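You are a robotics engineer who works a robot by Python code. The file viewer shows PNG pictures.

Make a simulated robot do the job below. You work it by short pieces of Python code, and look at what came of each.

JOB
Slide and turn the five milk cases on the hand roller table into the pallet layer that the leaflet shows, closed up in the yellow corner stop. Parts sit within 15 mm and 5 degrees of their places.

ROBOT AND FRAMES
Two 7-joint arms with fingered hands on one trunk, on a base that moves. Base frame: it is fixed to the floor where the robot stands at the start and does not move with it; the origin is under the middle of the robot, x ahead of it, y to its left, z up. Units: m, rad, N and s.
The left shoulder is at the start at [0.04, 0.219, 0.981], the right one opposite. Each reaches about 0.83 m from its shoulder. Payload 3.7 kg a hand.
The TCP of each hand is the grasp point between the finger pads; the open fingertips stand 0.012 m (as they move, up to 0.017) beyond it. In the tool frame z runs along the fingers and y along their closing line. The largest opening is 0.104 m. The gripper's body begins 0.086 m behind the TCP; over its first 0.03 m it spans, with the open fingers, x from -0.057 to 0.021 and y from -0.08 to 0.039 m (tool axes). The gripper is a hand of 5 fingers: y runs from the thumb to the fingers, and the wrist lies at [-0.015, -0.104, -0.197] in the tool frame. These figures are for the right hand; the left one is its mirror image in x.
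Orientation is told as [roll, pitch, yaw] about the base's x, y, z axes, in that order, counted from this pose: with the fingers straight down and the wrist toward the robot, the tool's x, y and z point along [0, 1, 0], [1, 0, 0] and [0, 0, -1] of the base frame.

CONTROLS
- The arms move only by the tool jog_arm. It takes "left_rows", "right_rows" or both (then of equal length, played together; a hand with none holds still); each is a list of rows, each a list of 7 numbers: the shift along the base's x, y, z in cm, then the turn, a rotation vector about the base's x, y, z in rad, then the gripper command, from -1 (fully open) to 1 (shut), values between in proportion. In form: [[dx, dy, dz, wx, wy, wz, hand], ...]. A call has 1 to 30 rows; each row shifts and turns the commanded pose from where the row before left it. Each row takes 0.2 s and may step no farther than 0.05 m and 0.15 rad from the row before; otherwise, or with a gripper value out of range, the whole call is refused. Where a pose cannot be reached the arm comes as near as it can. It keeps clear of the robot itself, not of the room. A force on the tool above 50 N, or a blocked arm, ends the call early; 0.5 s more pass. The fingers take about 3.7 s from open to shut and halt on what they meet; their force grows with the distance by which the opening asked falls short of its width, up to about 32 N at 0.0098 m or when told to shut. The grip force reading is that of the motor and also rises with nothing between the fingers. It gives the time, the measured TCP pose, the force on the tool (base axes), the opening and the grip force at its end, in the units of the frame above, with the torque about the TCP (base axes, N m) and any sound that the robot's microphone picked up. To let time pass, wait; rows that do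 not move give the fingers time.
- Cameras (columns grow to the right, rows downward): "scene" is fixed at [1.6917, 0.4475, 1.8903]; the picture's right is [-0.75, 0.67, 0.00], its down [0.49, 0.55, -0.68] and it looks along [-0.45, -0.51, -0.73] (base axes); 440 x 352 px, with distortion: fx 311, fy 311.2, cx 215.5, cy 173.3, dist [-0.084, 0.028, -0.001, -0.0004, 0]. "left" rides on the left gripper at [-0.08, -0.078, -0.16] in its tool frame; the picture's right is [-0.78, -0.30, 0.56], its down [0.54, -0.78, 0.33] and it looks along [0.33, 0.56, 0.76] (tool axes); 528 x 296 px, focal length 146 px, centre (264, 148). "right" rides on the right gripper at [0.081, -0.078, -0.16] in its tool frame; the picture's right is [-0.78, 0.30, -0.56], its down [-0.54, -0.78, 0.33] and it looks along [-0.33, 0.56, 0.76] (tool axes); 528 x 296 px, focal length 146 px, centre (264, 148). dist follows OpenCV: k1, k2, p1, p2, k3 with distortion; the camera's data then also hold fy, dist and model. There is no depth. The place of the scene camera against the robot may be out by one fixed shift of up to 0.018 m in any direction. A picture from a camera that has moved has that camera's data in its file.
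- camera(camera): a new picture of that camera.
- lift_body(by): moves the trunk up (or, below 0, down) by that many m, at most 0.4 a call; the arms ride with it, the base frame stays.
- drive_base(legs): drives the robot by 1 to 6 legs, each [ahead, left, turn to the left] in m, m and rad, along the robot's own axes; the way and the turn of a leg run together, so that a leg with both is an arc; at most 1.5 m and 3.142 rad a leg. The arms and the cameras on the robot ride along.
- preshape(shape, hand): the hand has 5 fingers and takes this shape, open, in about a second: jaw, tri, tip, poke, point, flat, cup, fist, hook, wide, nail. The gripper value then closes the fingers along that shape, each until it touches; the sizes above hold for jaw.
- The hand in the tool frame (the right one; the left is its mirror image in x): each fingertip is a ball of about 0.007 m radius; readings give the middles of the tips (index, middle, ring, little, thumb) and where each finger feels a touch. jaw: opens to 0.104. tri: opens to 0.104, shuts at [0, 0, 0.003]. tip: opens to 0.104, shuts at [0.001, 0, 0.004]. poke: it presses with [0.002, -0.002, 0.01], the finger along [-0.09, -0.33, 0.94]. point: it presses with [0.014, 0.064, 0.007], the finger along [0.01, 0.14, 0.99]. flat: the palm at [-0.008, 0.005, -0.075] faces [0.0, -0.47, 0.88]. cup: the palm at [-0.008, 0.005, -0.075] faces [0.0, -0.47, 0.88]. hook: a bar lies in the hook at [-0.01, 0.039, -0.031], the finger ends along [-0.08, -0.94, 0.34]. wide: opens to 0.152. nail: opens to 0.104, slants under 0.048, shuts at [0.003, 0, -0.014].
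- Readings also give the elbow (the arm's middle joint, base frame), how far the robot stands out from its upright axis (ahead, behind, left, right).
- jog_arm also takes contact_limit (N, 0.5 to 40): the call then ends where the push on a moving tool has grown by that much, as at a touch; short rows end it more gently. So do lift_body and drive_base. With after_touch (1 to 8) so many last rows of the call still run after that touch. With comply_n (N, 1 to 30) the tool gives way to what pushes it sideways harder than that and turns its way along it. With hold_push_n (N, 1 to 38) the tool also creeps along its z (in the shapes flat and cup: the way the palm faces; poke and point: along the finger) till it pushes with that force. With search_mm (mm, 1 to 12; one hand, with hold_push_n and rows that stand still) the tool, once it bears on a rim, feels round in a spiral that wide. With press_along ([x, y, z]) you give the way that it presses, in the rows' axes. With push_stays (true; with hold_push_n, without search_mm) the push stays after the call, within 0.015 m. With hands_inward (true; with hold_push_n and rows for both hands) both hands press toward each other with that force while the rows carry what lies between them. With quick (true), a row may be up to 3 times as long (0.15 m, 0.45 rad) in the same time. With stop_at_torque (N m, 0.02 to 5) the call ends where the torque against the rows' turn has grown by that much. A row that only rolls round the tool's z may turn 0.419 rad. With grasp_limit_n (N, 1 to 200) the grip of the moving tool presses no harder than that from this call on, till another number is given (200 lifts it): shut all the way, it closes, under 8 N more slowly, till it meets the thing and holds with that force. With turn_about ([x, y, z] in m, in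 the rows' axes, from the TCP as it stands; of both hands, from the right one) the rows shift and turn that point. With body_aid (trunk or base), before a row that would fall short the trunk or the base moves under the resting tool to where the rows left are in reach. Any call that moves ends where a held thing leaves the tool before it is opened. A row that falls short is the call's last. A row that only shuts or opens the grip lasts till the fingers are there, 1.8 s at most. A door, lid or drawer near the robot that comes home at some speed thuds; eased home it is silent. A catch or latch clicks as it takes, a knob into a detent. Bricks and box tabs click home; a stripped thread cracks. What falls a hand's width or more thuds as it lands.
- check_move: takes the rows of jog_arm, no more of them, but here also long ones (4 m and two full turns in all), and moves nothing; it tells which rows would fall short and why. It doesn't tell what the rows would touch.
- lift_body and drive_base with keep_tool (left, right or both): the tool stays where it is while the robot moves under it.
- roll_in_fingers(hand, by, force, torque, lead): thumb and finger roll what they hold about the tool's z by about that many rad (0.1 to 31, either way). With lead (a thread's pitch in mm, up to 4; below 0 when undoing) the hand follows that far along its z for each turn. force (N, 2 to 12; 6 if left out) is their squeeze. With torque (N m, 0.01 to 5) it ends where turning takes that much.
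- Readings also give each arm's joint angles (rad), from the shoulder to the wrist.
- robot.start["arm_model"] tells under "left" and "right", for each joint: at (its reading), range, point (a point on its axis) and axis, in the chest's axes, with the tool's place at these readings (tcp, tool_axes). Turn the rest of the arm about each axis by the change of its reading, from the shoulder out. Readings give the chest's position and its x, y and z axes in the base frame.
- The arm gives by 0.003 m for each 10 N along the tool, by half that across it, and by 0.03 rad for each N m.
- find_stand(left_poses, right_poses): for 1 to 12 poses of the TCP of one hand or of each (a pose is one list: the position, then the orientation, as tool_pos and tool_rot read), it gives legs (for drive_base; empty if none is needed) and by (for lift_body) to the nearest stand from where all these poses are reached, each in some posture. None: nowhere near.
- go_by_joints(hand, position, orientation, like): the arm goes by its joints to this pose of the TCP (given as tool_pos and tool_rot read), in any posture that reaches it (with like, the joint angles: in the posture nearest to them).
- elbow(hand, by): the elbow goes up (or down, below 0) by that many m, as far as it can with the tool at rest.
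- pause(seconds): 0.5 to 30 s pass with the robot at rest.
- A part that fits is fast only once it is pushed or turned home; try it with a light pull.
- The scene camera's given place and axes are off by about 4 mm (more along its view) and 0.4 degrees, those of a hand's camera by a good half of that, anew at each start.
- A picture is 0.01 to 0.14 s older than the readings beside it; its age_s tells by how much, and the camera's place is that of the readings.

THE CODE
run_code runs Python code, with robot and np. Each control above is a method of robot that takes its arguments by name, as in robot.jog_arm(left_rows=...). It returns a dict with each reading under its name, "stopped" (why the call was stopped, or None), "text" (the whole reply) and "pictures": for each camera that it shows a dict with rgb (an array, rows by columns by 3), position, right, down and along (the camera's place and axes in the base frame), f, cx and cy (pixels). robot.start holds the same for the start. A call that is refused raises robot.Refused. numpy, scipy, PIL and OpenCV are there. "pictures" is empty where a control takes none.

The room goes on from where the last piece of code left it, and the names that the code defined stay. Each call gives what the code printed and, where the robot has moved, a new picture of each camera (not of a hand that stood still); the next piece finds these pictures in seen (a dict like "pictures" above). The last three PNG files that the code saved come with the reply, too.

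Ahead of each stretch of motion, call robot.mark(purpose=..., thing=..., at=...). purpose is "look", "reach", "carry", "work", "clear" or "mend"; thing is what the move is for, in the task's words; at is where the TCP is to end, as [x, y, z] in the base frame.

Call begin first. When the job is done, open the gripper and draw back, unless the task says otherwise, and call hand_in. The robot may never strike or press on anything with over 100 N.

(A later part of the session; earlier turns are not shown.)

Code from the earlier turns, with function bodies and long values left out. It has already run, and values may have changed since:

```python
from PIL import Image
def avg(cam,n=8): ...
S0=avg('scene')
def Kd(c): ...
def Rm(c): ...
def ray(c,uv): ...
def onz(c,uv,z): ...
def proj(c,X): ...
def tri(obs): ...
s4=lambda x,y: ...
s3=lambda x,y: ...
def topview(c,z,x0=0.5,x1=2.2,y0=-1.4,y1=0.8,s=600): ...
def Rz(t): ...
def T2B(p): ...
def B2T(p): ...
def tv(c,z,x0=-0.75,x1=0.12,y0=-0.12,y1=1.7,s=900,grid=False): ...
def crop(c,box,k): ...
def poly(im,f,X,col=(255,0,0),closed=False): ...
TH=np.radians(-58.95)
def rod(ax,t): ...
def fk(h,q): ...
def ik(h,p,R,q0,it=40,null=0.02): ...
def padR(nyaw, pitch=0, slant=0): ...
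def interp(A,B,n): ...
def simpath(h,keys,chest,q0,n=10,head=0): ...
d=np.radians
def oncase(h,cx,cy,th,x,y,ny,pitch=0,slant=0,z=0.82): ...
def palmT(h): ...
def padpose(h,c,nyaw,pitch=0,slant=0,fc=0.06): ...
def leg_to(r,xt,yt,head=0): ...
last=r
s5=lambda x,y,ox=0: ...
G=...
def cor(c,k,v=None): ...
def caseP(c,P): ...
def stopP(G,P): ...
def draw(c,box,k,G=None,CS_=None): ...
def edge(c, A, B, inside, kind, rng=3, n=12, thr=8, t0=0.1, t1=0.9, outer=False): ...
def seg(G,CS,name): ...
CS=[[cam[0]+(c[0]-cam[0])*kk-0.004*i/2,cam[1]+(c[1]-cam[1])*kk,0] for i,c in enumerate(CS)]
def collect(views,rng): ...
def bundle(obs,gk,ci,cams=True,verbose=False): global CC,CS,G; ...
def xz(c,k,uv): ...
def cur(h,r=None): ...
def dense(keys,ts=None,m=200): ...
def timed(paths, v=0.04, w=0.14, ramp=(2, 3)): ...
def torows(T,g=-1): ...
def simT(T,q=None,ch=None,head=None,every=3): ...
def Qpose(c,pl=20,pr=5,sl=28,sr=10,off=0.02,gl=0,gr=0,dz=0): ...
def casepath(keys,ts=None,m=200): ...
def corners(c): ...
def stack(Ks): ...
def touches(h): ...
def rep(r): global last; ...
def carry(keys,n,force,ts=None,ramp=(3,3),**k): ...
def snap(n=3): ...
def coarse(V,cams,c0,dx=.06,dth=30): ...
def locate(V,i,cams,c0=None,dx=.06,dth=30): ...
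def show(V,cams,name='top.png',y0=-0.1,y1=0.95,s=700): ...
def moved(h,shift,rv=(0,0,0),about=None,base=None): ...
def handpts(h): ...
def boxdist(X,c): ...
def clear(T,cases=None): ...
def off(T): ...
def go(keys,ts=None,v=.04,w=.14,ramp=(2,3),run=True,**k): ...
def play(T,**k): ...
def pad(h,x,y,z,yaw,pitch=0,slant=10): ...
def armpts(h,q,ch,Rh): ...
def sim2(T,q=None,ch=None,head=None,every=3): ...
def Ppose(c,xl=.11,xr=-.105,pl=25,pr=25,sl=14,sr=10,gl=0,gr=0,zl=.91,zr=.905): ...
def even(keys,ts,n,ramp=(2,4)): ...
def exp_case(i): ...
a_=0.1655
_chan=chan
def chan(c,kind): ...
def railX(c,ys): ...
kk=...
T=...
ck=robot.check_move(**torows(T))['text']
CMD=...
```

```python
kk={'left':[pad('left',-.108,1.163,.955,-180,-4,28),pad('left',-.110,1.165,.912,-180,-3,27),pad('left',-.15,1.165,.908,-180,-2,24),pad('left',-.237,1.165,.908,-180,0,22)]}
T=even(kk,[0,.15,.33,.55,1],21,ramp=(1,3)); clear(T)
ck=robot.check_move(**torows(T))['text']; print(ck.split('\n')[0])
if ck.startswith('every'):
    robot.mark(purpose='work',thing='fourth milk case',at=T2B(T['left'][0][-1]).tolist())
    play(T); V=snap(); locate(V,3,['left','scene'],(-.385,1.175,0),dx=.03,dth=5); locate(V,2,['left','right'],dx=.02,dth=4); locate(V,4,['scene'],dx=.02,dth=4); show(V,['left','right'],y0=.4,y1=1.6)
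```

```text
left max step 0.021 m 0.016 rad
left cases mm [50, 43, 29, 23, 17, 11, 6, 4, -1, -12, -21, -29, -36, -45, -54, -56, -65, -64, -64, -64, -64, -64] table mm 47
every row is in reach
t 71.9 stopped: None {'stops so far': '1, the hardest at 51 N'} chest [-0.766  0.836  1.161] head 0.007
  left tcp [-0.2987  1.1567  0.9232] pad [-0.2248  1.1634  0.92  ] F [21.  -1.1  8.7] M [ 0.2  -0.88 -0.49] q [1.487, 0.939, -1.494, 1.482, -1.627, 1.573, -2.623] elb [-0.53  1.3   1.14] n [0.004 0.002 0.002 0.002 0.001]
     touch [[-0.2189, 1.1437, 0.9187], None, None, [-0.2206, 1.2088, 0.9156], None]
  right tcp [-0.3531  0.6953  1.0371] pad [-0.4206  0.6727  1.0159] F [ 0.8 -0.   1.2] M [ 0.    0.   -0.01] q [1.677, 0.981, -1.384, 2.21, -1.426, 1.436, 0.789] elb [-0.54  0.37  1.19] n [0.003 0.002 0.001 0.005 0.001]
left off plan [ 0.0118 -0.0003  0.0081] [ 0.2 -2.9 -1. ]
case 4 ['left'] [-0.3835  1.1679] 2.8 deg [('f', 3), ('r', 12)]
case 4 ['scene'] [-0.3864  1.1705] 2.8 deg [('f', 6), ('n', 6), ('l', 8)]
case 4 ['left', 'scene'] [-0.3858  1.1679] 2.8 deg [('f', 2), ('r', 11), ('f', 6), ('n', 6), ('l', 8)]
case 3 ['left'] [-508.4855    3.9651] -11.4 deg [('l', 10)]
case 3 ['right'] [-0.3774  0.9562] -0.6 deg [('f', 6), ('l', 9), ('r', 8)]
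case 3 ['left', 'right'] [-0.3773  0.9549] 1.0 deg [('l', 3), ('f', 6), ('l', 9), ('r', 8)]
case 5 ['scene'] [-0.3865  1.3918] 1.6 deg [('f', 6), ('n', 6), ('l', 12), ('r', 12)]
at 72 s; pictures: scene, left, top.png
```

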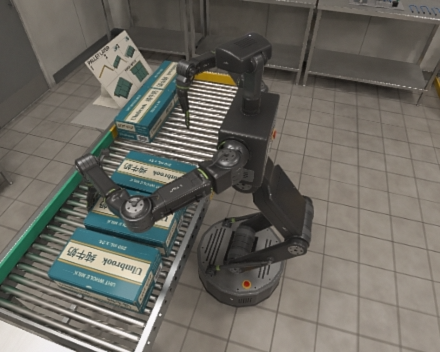

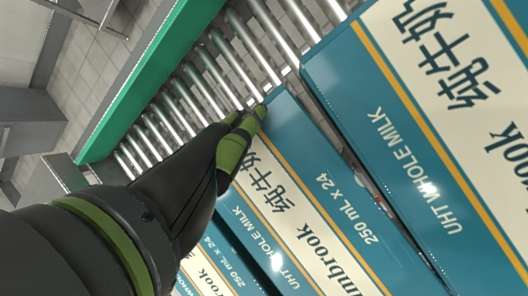

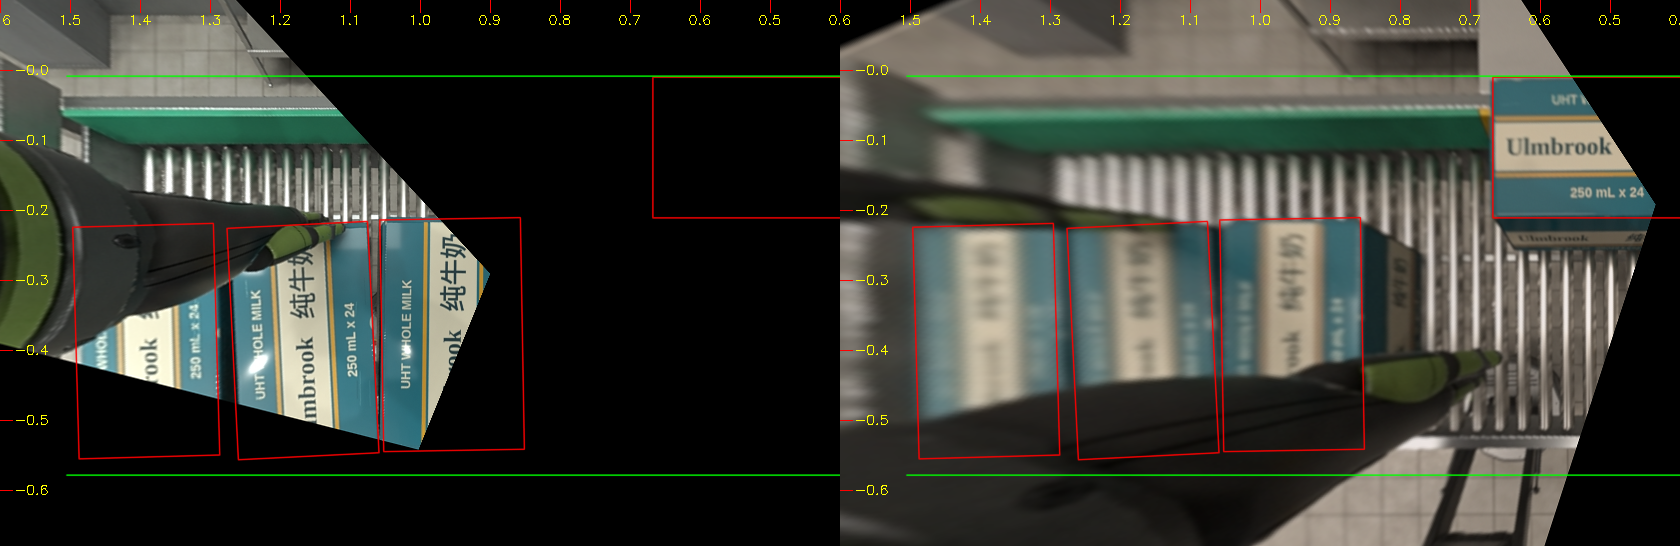

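```python
CS[2]=[-.377,.956,d(-.6)]
kk={'left':[pad('left',-.2425,1.165,.908,-181,0,22),pad('left',-.2425,1.165,.908,-181,0,22),pad('left',-.198,1.145,.91,-180,0,22),pad('left',-.182,1.05,.91,-180,0,22),pad('left',-.192,.952,.909,-180,0,22),pad('left',-.212,.946,.908,-180,0,22),pad('left',-.240,.946,.908,-180,0,22)]}
T=even(kk,[0,.04,.09,.24,.42,.62,.76,1],21,ramp=(0,3)); clear(T); sim2(T,every=7)
ck=robot.check_move(**torows(T))['text']; print(ck.split('\n')[0])
if ck.startswith('every'):
    robot.mark(purpose='work',thing='third milk case',at=T2B(T['left'][0][-1]).tolist())
    play(T); V=snap(); locate(V,3,['scene'],dx=.02,dth=4); locate(V,2,['left','right'],(-.386,.956,0),dx=.02,dth=4); locate(V,1,['left','right','scene'],dx=.01,dth=2); show(V,['left','right'],y0=.4,y1=1.6)
```

```text
left max step 0.032 m 0.017 rad
left cases mm [-22, -26, -25, -14, 2, 11, 16, 16, 18, 18, 16, 13, 10, 5, -2, -9, -14, -19, -23, -26, -29, -30] table mm 48
0  l [ 1.5  0.9 -1.5  1.5 -1.6  1.6 -2.6] e0.000 arms 0.431 [26 25]
7  l [ 1.5  0.7 -1.5  1.3 -1.6  1.6 -2.6] e0.000 arms 0.381 [26 25]
14  l [ 1.5  0.4 -1.5  1.3 -1.6  1.6 -2.2] e0.000 arms 0.255 [26 25]
21  l [ 1.5  0.5 -1.6  1.5 -1.6  1.6 -2.1] e0.000 arms 0.233 [26 25]
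every row is in reach
t 78.8 stopped: None {'stops so far': '1, the hardest at 51 N'} chest [-0.765  0.838  1.161] head 0.007
  left tcp [-0.3024  0.9369  0.9212] pad [-0.2286  0.9439  0.917 ] F [20.8 -0.5  9.6] M [ 0.02 -0.83 -0.69] q [1.494, 0.494, -1.508, 1.506, -1.63, 1.588, -2.149] elb [-0.44  1.19  1.14] n [ 0.001  0.001 -0.001 -0.004  0.007]
     touch [[-0.2202, 0.9254, 0.9174], [-0.2224, 0.9465, 0.9171], [-0.2219, 0.9681, 0.9175], [-0.2208, 0.9899, 0.9172], [-0.2381, 0.8873, 0.9168]]
  right tcp [-0.353   0.6951  1.0368] pad [-0.4205  0.6724  1.0156] F [ 0.5 -0.1  0.6] M [-0.01  0.02 -0.01] q [1.677, 0.981, -1.382, 2.211, -1.424, 1.436, 0.791] elb [-0.54  0.36  1.19] n [0.003 0.002 0.001 0.005 0.001]
left off plan [ 0.011  -0.0011  0.0061] [-0.6 -2.3 -0.7]
case 4 ['scene'] [-0.3881  1.1678] 2.8 deg [('f', 6), ('n', 6), ('l', 12), ('r', 12)]
case 3 ['left'] [-0.3892  0.9528] -0.8 deg [('f', 3), ('l', 10)]
case 3 ['right'] [54.2837 -0.0003] -1.0 deg []
case 3 ['left', 'right'] [-0.389   0.9529] -0.8 deg [('f', 3), ('l', 10), ('l', 8), ('r', 7)]
case 2 ['left'] [-0.111   0.5045] -90.0 deg []
case 2 ['right'] [-0.1098  0.5061] -90.1 deg [('n', 6), ('l', 5), ('r', 4)]
case 2 ['scene'] [-0.1106  0.5085] -90.0 deg [('f', 6), ('n', 4), ('l', 12), ('r', 12)]
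case 2 ['left', 'right', 'scene'] [-0.1102  0.5062] -90.3 deg [('n', 6), ('l', 5), ('r', 4), ('f', 6), ('n', 4), ('l', 12), ('r', 12)]
at 79 s; pictures: scene, left, top.png
```

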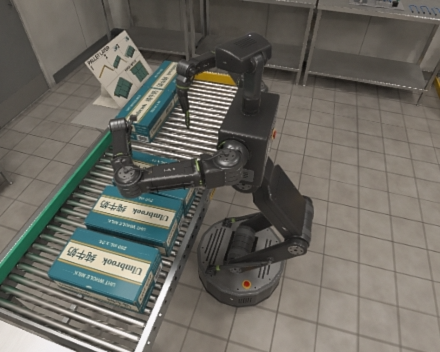

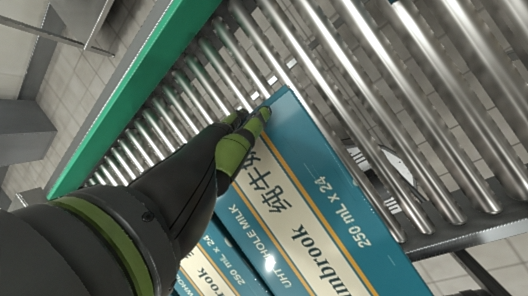

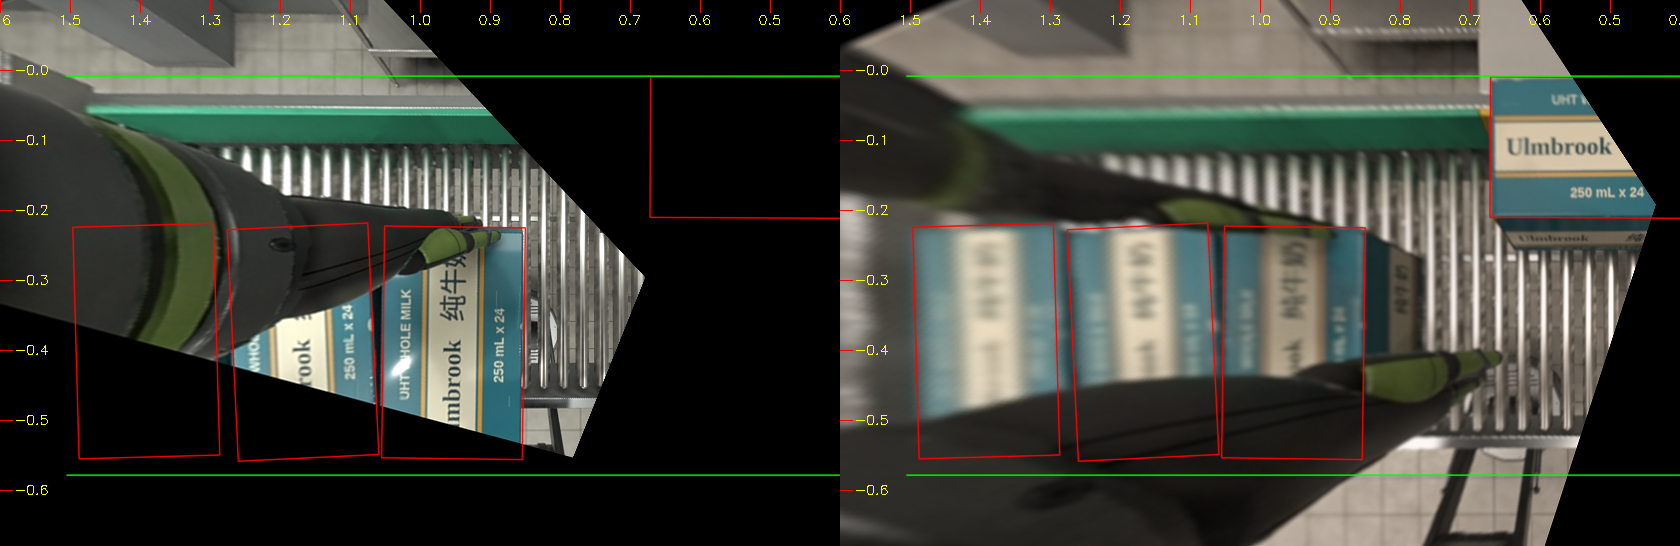

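```python
CS[1]=[-.110,.5025,d(-90)]
kk={'left':[pad('left',-.205,.95,.93,-180,0,22),pad('left',-.215,1.06,1.005,-168,4,20),pad('left',-.30,1.38,1.01,-115,15,13),pad('left',-.34,1.515,.985,-91,20,10),pad('left',-.34,1.508,.91,-89,20,10)]}
T=go(kk,ts=[0,.1,.28,.62,.82,1],v=.044,ramp=(2,4),run=False); clear(T); sim2(T,every=7)
ck=robot.check_move(**torows(T))['text']; print(ck.split('\n')[0])
if ck.startswith('every'):
    robot.mark(purpose='reach',thing='fifth milk case',at=T2B(T['left'][0][-1]).tolist())
    play(T); V=snap()
    for i in(2,3,4): locate(V,i,['left','scene'],dx=.012,dth=3)
    show(V,['left','scene'],y0=.4,y1=1.6)
```

```text
left cases mm [-21, -9, 15, 21, 32, 41, 38, 38, 38, 38, 38, 38, 37, 34, 29, 28, 17, 12, 9, 7] table mm 48
0  l [ 1.5  0.5 -1.5  1.5 -1.6  1.6 -2.1] e0.000 arms 0.232 [26 25]
7  l [ 1.6  0.9 -1.4  1.4 -1.4  1.7 -2.2] e0.000 arms 0.438 [0 0]
14  l [ 1.6  1.4 -1.4  1.  -1.3  1.6 -2.2] e0.000 arms 0.438 [0 0]
19  l [ 1.3  1.4 -1.4  0.9 -1.1  1.3 -2.2] e0.000 arms 0.438 [0 0]
every row is in reach
t 86.0 stopped: None {'stops so far': '1, the hardest at 51 N'} chest [-0.77   0.839  1.16 ] head 0.007
  left tcp [-0.3415  1.4375  0.9333] pad [-0.3385  1.5081  0.9106] F [-0.7  0.5 -0.5] M [0.01 0.   0.  ] q [1.278, 1.419, -1.342, 0.918, -1.169, 1.351, -2.232] elb [-0.67  1.37  1.15] n [0.007 0.002 0.007 0.006 0.001]
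  right tcp [-0.3528  0.6981  1.0386] pad [-0.4202  0.6754  1.0173] F [-0.6  0.2  1. ] M [0.03 0.02 0.  ] q [1.674, 0.977, -1.386, 2.197, -1.426, 1.435, 0.78] elb [-0.54  0.37  1.18] n [0.003 0.002 0.001 0.005 0.001]
left off plan [0.0014 0.0001 0.0005] [ 0.1 -0.  -0.1]
case 3 ['left'] [-0.3721  2.2255] -0.7 deg []
case 3 ['scene'] [-0.389  0.957] -0.7 deg [('f', 6), ('n', 6), ('l', 12), ('r', 12)]
case 3 ['left', 'scene'] [-0.3887  0.957 ] -0.7 deg [('f', 6), ('f', 6), ('n', 6), ('l', 12), ('r', 12)]
case 4 ['left'] [-0.4398  2.2442] 2.7 deg []
case 4 ['scene'] [-0.388   1.1679] 2.7 deg [('f', 6), ('n', 6), ('l', 12), ('r', 12)]
case 4 ['left', 'scene'] [-0.3885  1.1679] 2.7 deg [('f', 6), ('f', 6), ('n', 6), ('l', 12), ('r', 12)]
case 5 ['left'] [-0.3872  1.3817] 1.6 deg [('f', 6), ('n', 5), ('r', 12)]
case 5 ['scene'] [-0.3866  1.382 ] 0.4 deg [('f', 6), ('n', 2), ('l', 3)]
case 5 ['left', 'scene'] [-0.3871  1.3817] 1.6 deg [('f', 6), ('n', 5), ('r', 12), ('f', 6), ('n', 2), ('l', 3)]
at 86 s; pictures: scene, left, top.png
```

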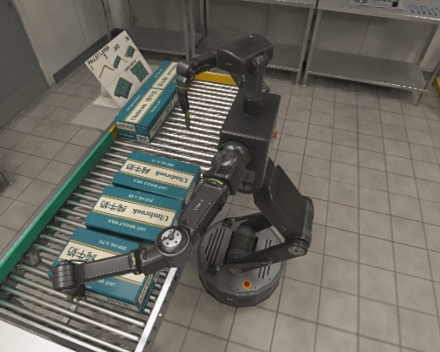

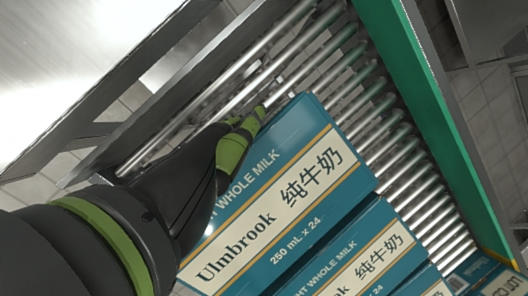

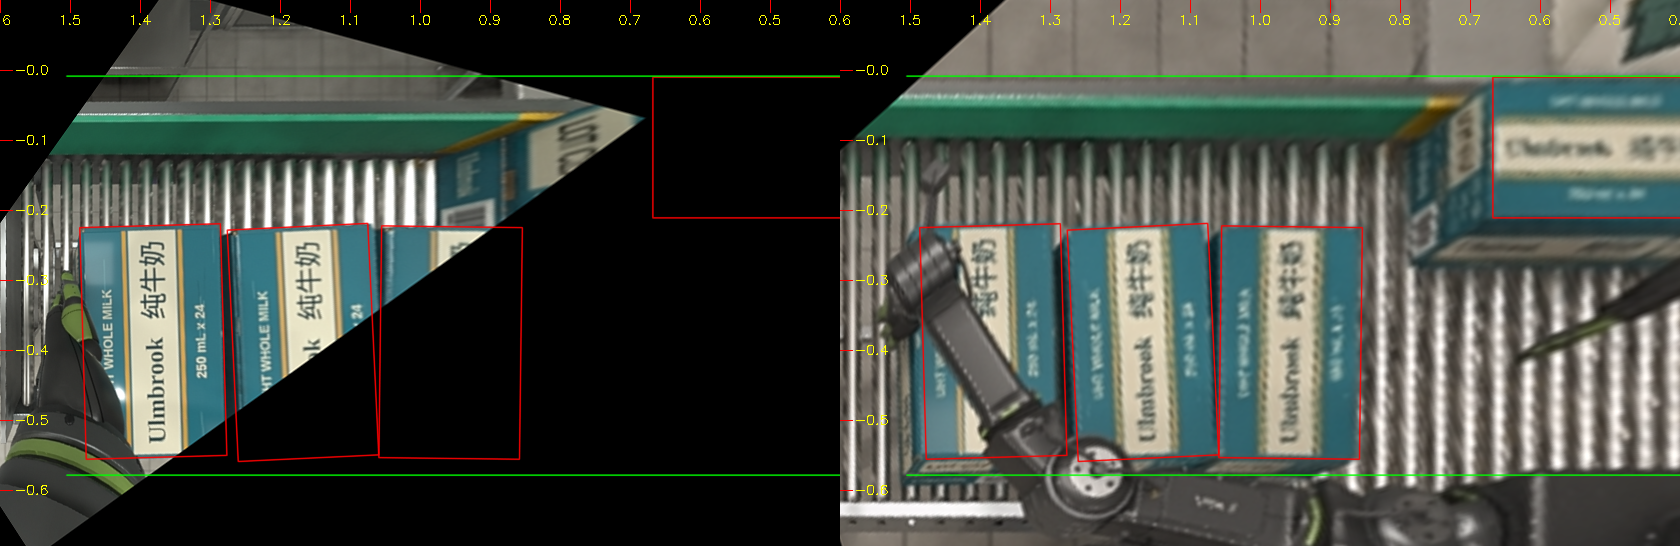

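```python
b0=B2T([*last['robot x, y, heading'][:2],0]); print(b0)
robot.mark(purpose='work',thing='three crosswise milk cases',at=T2B(pad('left',-.38,.6,.91,-90,20,10)[0]).tolist())
rep(robot.drive_base(legs=[leg_to(last,b0[0]-.065,.43)]))
b1=B2T([*last['robot x, y, heading'][:2],0]); print(b1)
V=snap()
for i,y in((2,.575),(3,.79),(4,1.0)): locate(V,i,['scene'],(-.388,y,0),dx=.06,dth=5)
show(V,['left','scene'],y0=.1,y1=1.3)
```

```text
[-0.77050312  0.8345793   0.        ]
t 105.5 stopped: None {'stops so far': '1, the hardest at 51 N'} chest [-0.834  0.44   1.16 ] head 0.007
  left tcp [-0.4106  1.0417  0.933 ] pad [-0.4072  1.1129  0.9119] F [ 2.4 12.7  0.7] M [ 0.59 -0.14 -0.32] q [1.285, 1.426, -1.34, 0.925, -1.19, 1.34, -2.239] elb [-0.74  0.96  1.15] n [0.001 0.002 0.003 0.001 0.001]
     touch [[-0.3752, 1.1156, 0.8826], None, None, [-0.4446, 1.1161, 0.8825], None]
  right tcp [-0.4185  0.297   1.0382] pad [-0.4859  0.2741  1.017 ] F [-0.3  0.3  0.2] M [-0.    0.01 -0.03] q [1.672, 0.984, -1.384, 2.201, -1.424, 1.435, 0.777] elb [-0.6  -0.04  1.18] n [0.003 0.002 0.001 0.005 0.001]
[-0.83682443  0.43398938  0.        ]
case 3 ['scene'] [-0.3872  0.6211] 0.2 deg [('f', 6), ('n', 6), ('l', 12), ('r', 12)]
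case 4 ['scene'] [-0.3898  0.8214] 0.6 deg [('f', 6), ('l', 9), ('r', 12)]
case 5 ['scene'] [-0.3857  1.0232] 0.3 deg [('f', 6), ('n', 6), ('l', 8), ('r', 6)]
at 106 s; pictures: scene, right, left, top.png
```

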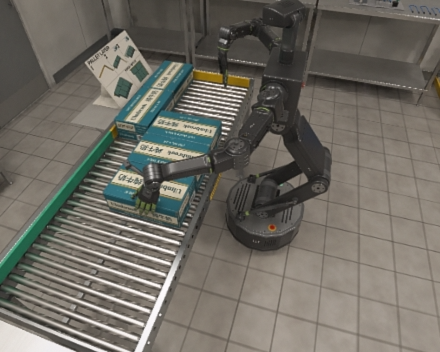

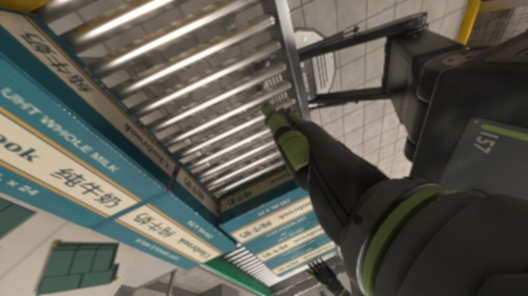

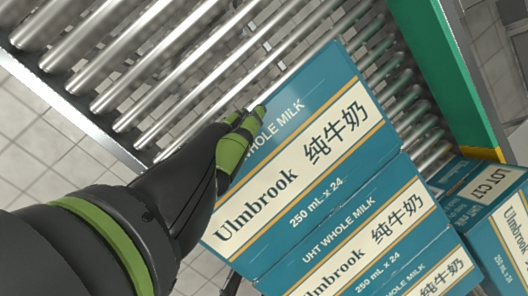

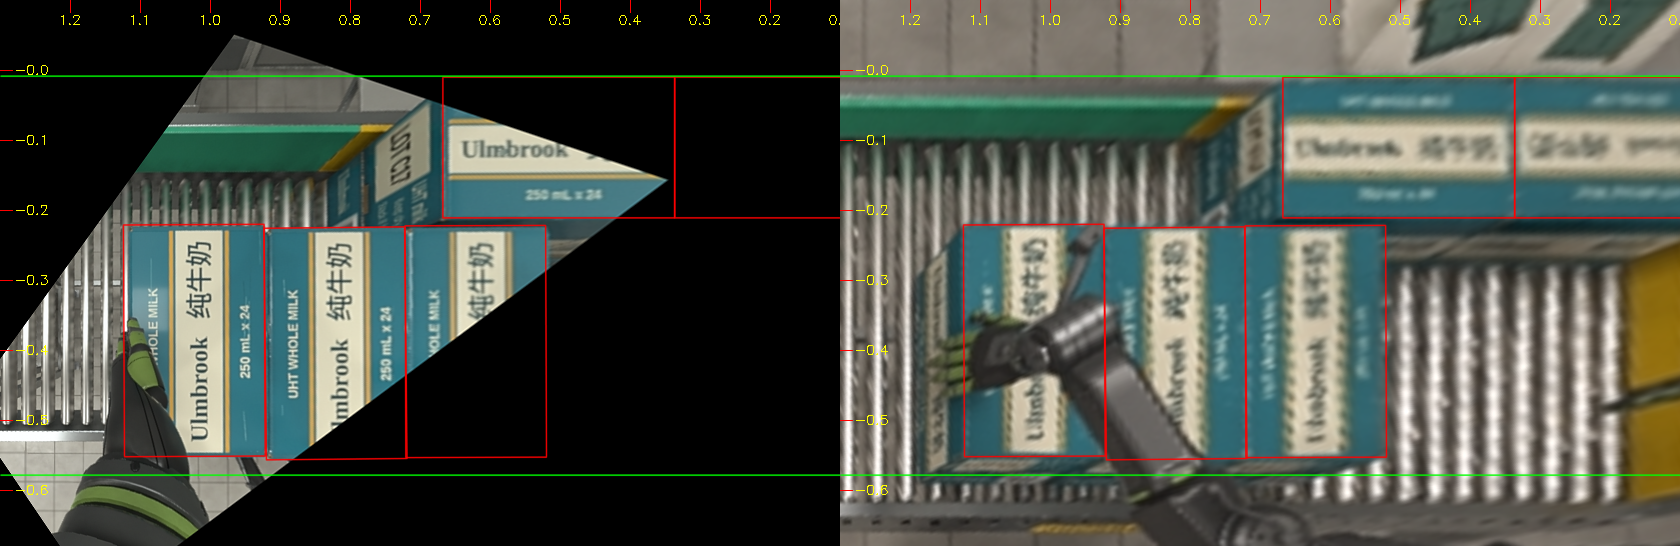

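```python
CMD={'left':(CMD['left'][0]+b1-b0,CMD['left'][1]),'right':cur('right')}
kk={'left':[pad('left',-.385,.591,.91,-90,20,10)],'right':[pad('right',-.56,.16,.985,8,4,12),pad('right',-.582,.098,.918,0,2,12)]}
T=even(kk,{'left':[0,1],'right':[0,.55,1]},30,ramp=(2,6)); q=sim2(T,every=10)
K=[kk['right'][-1],pad('right',-.525,.098,.916,0,2,12),pad('right',-.572,.15,.916,0,2,12),pad('right',-.572,.28,.916,0,2,12),pad('right',-.525,.298,.916,0,2,12),pad('right',-.572,.48,.916,0,2,12),pad('right',-.525,.5,.916,0,2,12)]
sim2({'right':dense(K,m=13)},q,every=1)
ck=robot.check_move(**torows(T))['text']; print(ck.split('\n')[0])
if ck.startswith('every'):
    play(T); V=snap()
    for i,y in((2,.106),(3,.307),(4,.508)): locate(V,i,['scene','left','right'],(-.388,y,0),dx=.015,dth=3)
    show(V,['left','right','scene'],y0=-.1,y1=.8,s=650)
```

```text
left max step 0.020 m 0.001 rad
right max step 0.013 m 0.034 rad
0  l [ 1.3  1.4 -1.3  0.9 -1.2  1.3 -2.2] e0.000 r [ 1.7  1.  -1.4  2.2 -1.4  1.4  0.8] e0.000 arms 0.438 [0 0]
10  l [ 1.2  1.5 -1.4  1.7 -1.4  1.1 -1.6] e0.000 r [ 1.7  1.3 -1.4  2.4 -1.5  1.5  0.9] e0.000 arms 0.438 [0 0]
20  l [ 1.3  1.3 -1.4  2.1 -1.8  1.1 -0.8] e0.000 r [ 1.6  1.6 -1.5  2.5 -1.6  1.5  0.9] e0.000 arms 0.438 [0 0]
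30  l [ 1.3  0.8 -1.4  2.1 -2.   1.3 -0.4] e0.000 r [ 1.5  1.7 -1.6  2.5 -1.8  1.3  0.8] e0.000 arms 0.438 [0 0]
0  r [ 1.5  1.7 -1.6  2.5 -1.8  1.3  0.8] e0.000 arms 0.438 [0 0]
1  r [ 1.5  1.6 -1.6  2.4 -1.8  1.3  0.8] e0.000 arms 0.438 [0 0]
2  r [ 1.5  1.5 -1.6  2.3 -1.8  1.3  0.8] e0.000 arms 0.438 [0 0]
3  r [ 1.5  1.6 -1.6  2.4 -1.8  1.3  0.9] e0.000 arms 0.438 [0 0]
4  r [ 1.5  1.5 -1.6  2.5 -1.8  1.4  1.1] e0.008 arms 0.438 [0 0]
5  r [ 1.5  1.2 -1.6  2.5 -1.9  1.5  1.4] e0.022 arms 0.398 [25 25]
6  r [ 1.5  0.9 -1.6  2.5 -1.9  1.6  1.7] e0.012 arms 0.339 [25 25]
7  r [ 1.5  0.9 -1.6  2.5 -1.9  1.5  1.6] e0.000 arms 0.324 [25 25]
8  r [ 1.5  0.8 -1.6  2.4 -1.9  1.5  1.6] e0.000 arms 0.307 [25 25]
9  r [ 1.5  0.5 -1.6  2.3 -1.9  1.6  1.9] e0.000 arms 0.236 [24 25]
10  r [ 1.5  0.1 -1.6  2.1 -1.9  1.7  2. ] e0.000 arms 0.176 [19 21]
11  r [ 1.5  0.1 -1.6  2.1 -1.9  1.7  2. ] e0.000 arms 0.158 [19 21]
12  r [ 1.5  0.1 -1.6  1.9 -1.9  1.6  1.9] e0.000 arms 0.132 [22 23]
every row is in reach
t 109.8 stopped: stopped in row 20 (left hand): the force on the tool passed its limit at 51 N (the readings are from after the stop); the commanded pose is now the measured one {'stops so far': '2, the hardest at 51 N', 'stopped in row 20 (left hand)': 'the force on the tool passed its limit at 51 N (the readings are from after the stop); the commanded pose is now the measured one'} chest [-0.835  0.43   1.161] head 0.009
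  left tcp [-0.4003  0.7241  0.9363] pad [-0.3997  0.7969  0.9214] F [0.  4.5 0.7] M [ 0.32  0.03 -0.03] q [1.279, 1.381, -1.344, 2.056, -1.719, 1.204, -0.972] elb [-0.72  0.96  1.14] n [0.012 0.002 0.007 0.01  0.001]
     touch [[-0.3638, 0.7925, 0.8935], None, None, [-0.4364, 0.792, 0.8944], None]
  right tcp [-0.4985  0.1334  0.9952] pad [-0.5702  0.1372  0.9763] F [-0.4 -0.3 -0.5] M [0.01 0.   0.02] q [1.595, 1.518, -1.396, 2.494, -1.546, 1.503, 0.918] elb [-0.76 -0.1   1.17] n [0.003 0.002 0.001 0.005 0.001]
left off plan [-0.0112  0.2037  0.0035] [6.4 1.  2.5]
right off plan [0.0124 0.0446 0.0578] [1.9 0.2 4.8]
case 3 ['scene'] [-0.3917  0.1282] -3.5 deg [('f', 6), ('l', 11), ('r', 12)]
case 3 ['left'] [-0.388  0.121] -3.0 deg []
case 3 ['right'] [-2.0399  0.208 ] -2.8 deg []
case 3 ['scene', 'left', 'right'] [-0.3926  0.1283] -0.2 deg [('f', 6), ('n', 2), ('l', 10), ('r', 12), ('l', 6)]
case 4 ['scene'] [-0.3856  0.2927] 0.3 deg [('f', 6), ('n', 6), ('l', 12), ('r', 12)]
case 4 ['left'] [-0.3851  2.1678] -0.1 deg []
case 4 ['right'] [-0.3836  0.2971] 0.5 deg [('f', 6), ('l', 10), ('r', 11)]
case 4 ['scene', 'left', 'right'] [-0.3839  0.2969] 0.5 deg [('f', 6), ('n', 6), ('l', 12), ('r', 12), ('f', 6), ('l', 10), ('r', 11)]
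case 5 ['scene'] [-0.3877  0.4921] 0.2 deg [('f', 2), ('n', 6), ('l', 4), ('r', 11)]
case 5 ['left'] [-0.3885  0.4877] 0.2 deg [('f', 6), ('l', 11), ('r', 7)]
case 5 ['right'] [-0.3848  0.4973] 0.4 deg [('f', 6), ('l', 8), ('r', 8)]
case 5 ['scene', 'left', 'right'] [-0.3883  0.4908] -0.2 deg [('f', 2), ('n', 6), ('l', 4), ('r', 11), ('f', 6), ('l', 4), ('r', 7), ('f', 6), ('l', 7), ('r', 8)]
at 110 s; hardest force stop 51 N; pictures: scene, right, left, top.png
```

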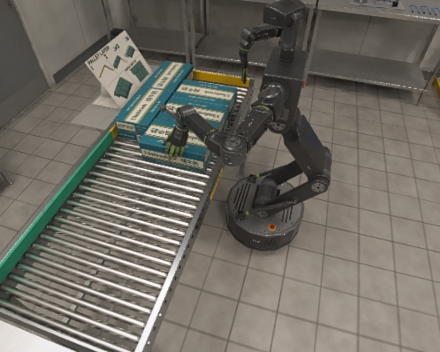

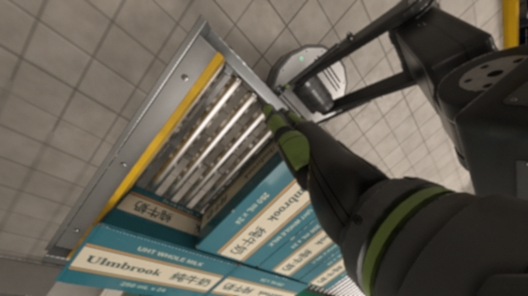

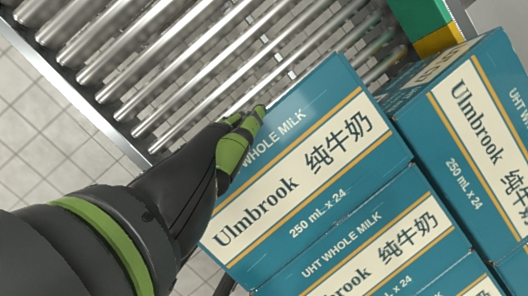

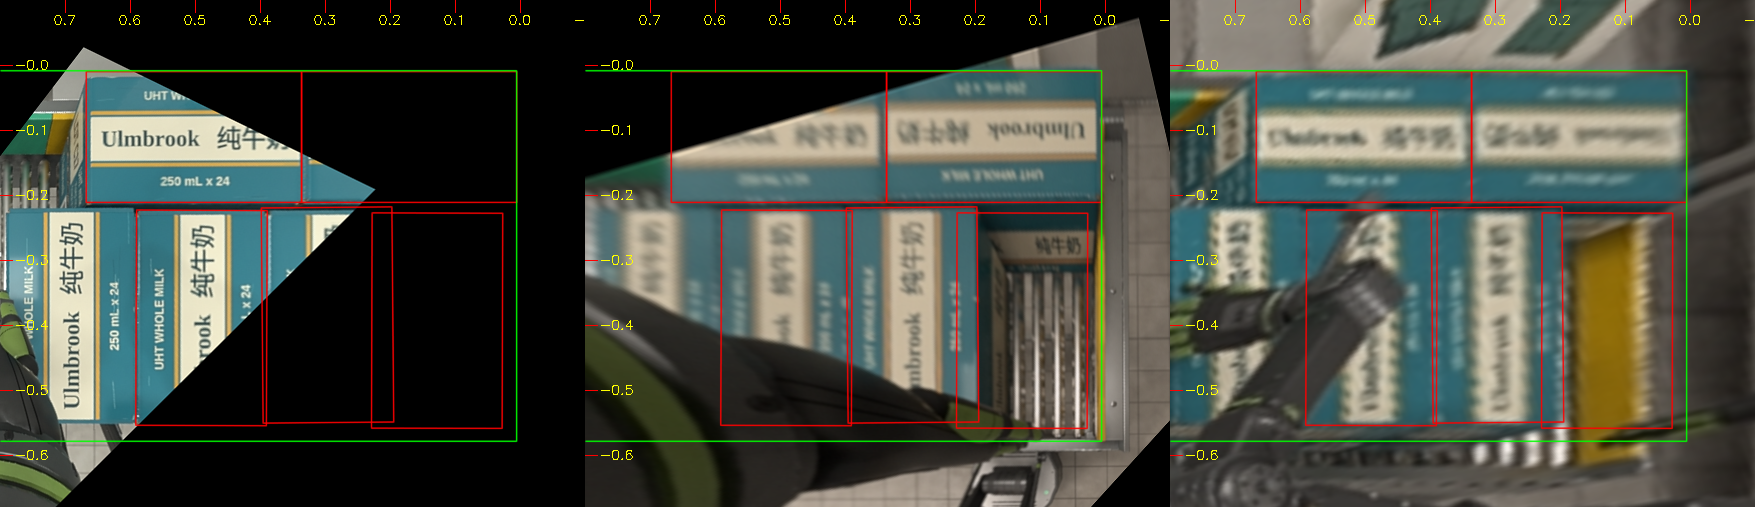

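```python
V=snap(8)
for i,y in((2,.29),(3,.49),(4,.691)): locate(V,i,['scene'],(-.388,y,0),dx=.015,dth=3)
im,f=crop(V['right'],(40,20,320,296),5); Image.fromarray(im).save('r.png')
im,f=crop(V['left'],(180,0,528,296),4); Image.fromarray(im).save('l.png')
im,f=crop(V['scene'],(105,55,255,185),9); Image.fromarray(im).save('s.png')
print(last['text'])
```

```text
case 3 ['scene'] [-0.3856  0.2927] 0.3 deg [('f', 6), ('n', 6), ('l', 12), ('r', 12)]
case 4 ['scene'] [-0.3877  0.4921] 0.1 deg [('f', 2), ('n', 6), ('l', 4), ('r', 11)]
case 5 ['scene'] [-0.3821  0.6938] 0.2 deg [('f', 6), ('l', 9), ('r', 6)]
time_s: 109.8
left_tool_pos: [1.0717, -0.5061, 0.9363]
left_tool_rot: [-0.435, 0.729, 0.185]
left_force: [3.9, 2.3, 0.7]
left_ft_torque: [0.19, -0.26, -0.03]
left_finger_gap: 0.0958
left_gripper_force: 0.0
left_shape: flat
left_fingertips: [[-0.0172, 0.088, -0.0172], [0.0117, 0.1059, -0.0192], [0.032, 0.0941, -0.0198], [0.0506, 0.0697, -0.0296], [-0.0411, 0.0558, -0.0472]]
left_touch: [[-0.0175, 0.0858, -0.0131], -, -, [0.051, 0.0659, -0.0267], -]
left_joint angles: [1.279, 1.381, -1.344, 2.056, -1.719, 1.204, -0.972]
left_elbow: [1.111, -0.1083, 1.1433]
right_tool_pos: [0.515, -0.7267, 0.9952]
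right_tool_rot: [-0.104, 0.865, 2.11]
right_force: [-0.5, 0.2, -0.5]
right_ft_torque: [0.01, -0.01, 0.02]
right_finger_gap: 0.0
right_gripper_force: 0.0
right_shape: flat
right_fingertips: [[0.0126, 0.0959, -0.0234], [-0.011, 0.1057, -0.0188], [-0.0335, 0.0975, -0.0248], [-0.0553, 0.0726, -0.033], [0.0417, 0.0561, -0.0466]]
right_joint angles: [1.595, 1.518, -1.396, 2.494, -1.546, 1.503, 0.918]
right_elbow: [0.1796, -0.6287, 1.1667]
left joints allow a turn about the tool's z of: [1.047, -4.712]
right joints allow a turn about the tool's z of: [2.443, 0.0]
trunk travel left (down, up): [-0.398, 0.073]
robot x, y, heading: [0.5966, -0.2848, -1.02]
stands out: [0.494, 0.346, 0.592, 0.603]
chest position: [0.5959, -0.2851, 1.161]
chest axes: [[0.5199, -0.8542, -0.0006], [0.8542, 0.5199, 0.002], [-0.0014, -0.0016, 1.0]]
stops so far: 2, the hardest at 51 N
stopped in row 20 (left hand): the force on the tool passed its limit at 51 N (the readings are from after the stop); the commanded pose is now the measured one
at 110 s; pictures: r.png, l.png, s.png
```

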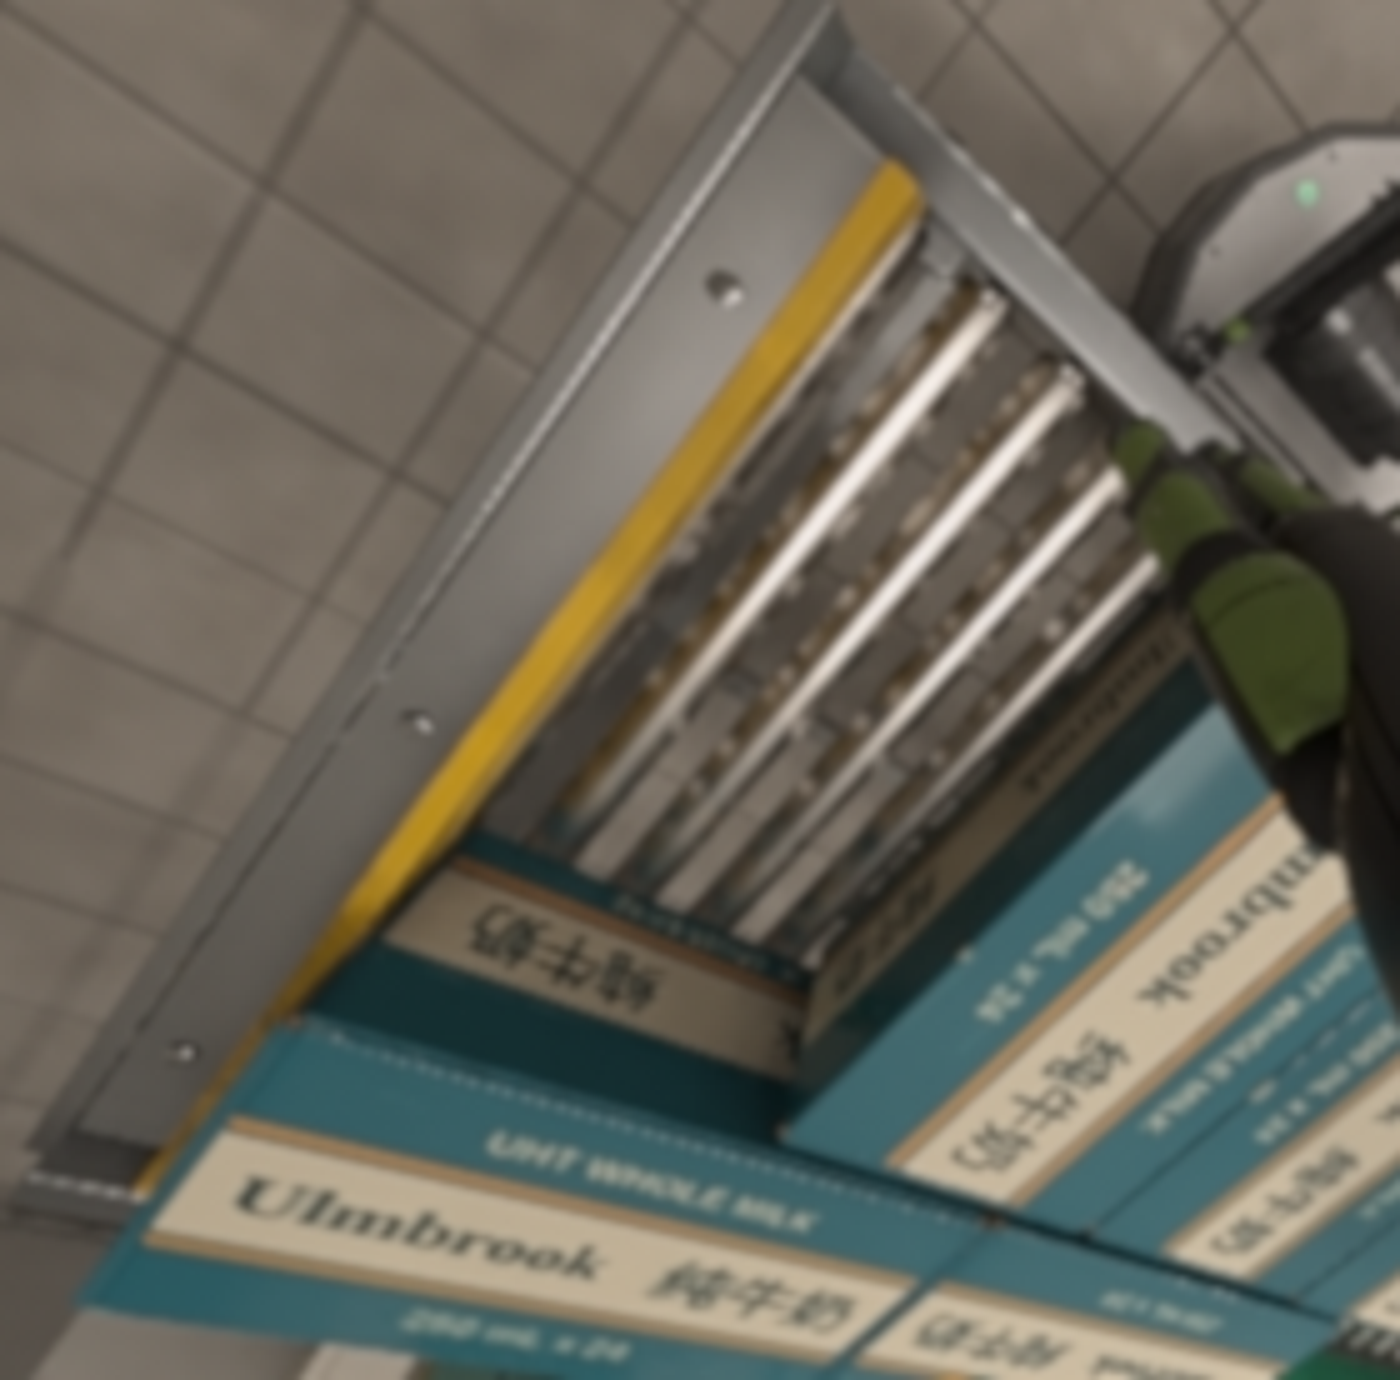

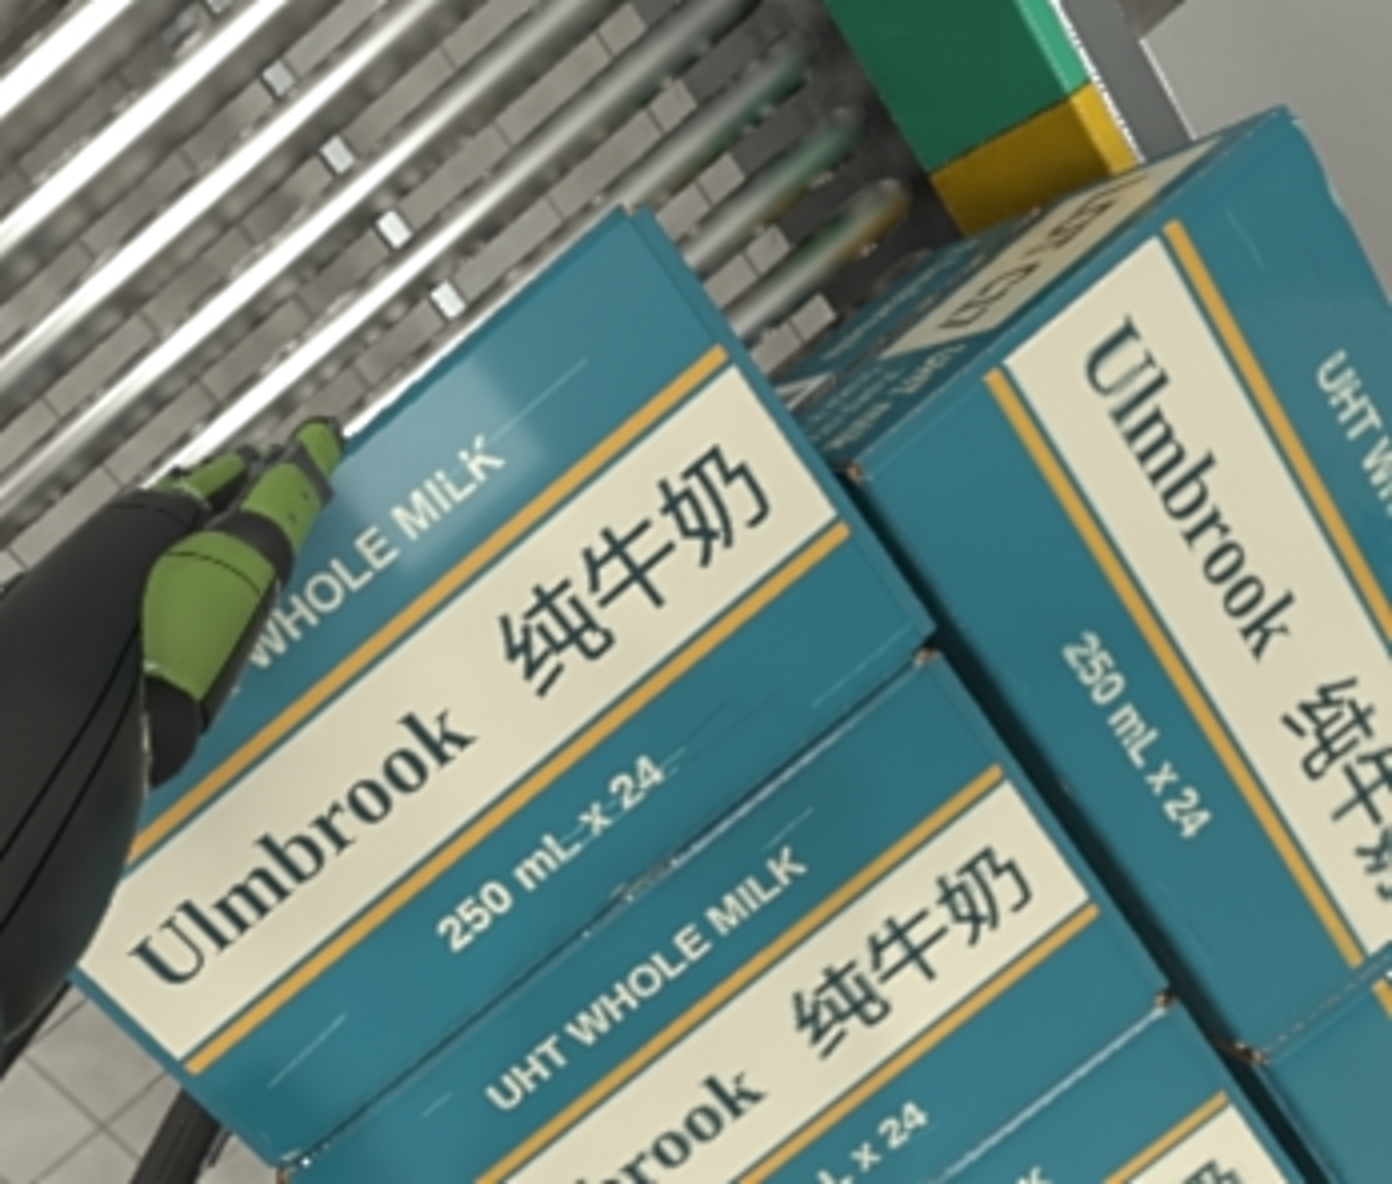

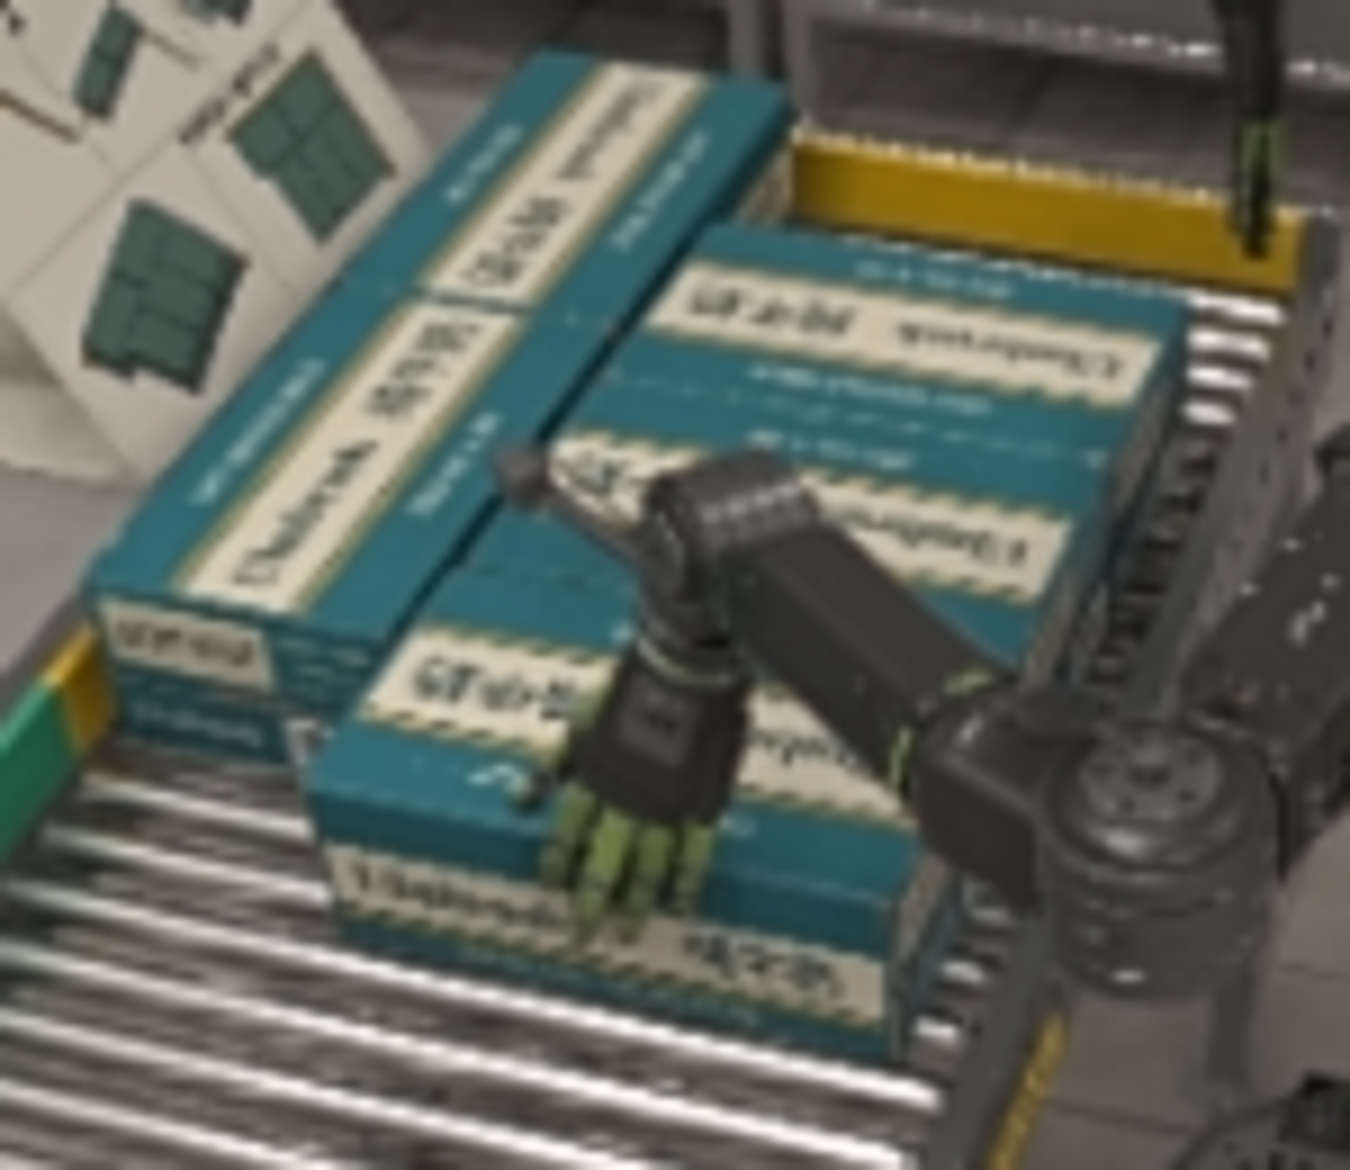

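```python
robot.mark(purpose='mend',thing='three crosswise milk cases',at=T2B(pad('right',-.42,.29,.947,0,0,40)[0]).tolist())
T=go({'right':[pad('right',-.51,.21,1.0,0,2,26),pad('right',-.425,.285,.98,0,0,39),pad('right',-.42,.29,.947,0,0,40)]},ts=[0,.35,.72,1],v=.035,ramp=(2,5),run=False); clear(T); sim2(T,every=6)
ck=robot.check_move(**torows(T))['text']; print(ck.split('\n')[0])
if ck.startswith('every'): play(T)
```

```text
right cases mm [39, 33, 27, 24, 31, 32, 30, 25, 15, 0, -11, -16] table mm 79
0  r [ 1.6  1.5 -1.4  2.5 -1.5  1.5  0.9] e0.000 arms 0.438 [0 0]
6  r [ 1.6  0.7 -1.5  1.8 -1.4  1.8  1.1] e0.000 arms 0.438 [0 0]
11  r [ 1.5  0.5 -1.5  1.5 -1.4  1.7  1. ] e0.000 arms 0.438 [0 0]
every row is in reach
t 112.5 stopped: None {'stops so far': '2, the hardest at 51 N'} chest [-0.834  0.436  1.158] head 0.002
  left tcp [-0.4016  0.7267  0.932 ] pad [-0.4006  0.7991  0.9152] F [0.5 0.1 0. ] M [ 0.   -0.01 -0.04] q [1.276, 1.388, -1.342, 2.056, -1.7, 1.183, -0.981] elb [-0.73  0.96  1.14] n [0.002 0.002 0.007 0.005 0.001]
  right tcp [-0.3452  0.2907  0.9358] pad [-0.4167  0.2979  0.9545] F [ 5.1 -1.3 14. ] M [0.09 1.57 0.04] q [1.543, 0.515, -1.525, 1.442, -1.354, 1.773, 0.951] elb [-0.51  0.08  1.15] n [ 0.003 -0.003  0.001  0.005  0.001]
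     touch [None, [-0.4559, 0.2983, 0.9167], None, None, None]
right off plan [0.0027 0.0087 0.0048] [0.2 2.1 0.6]
at 113 s; pictures: scene, right, left
```

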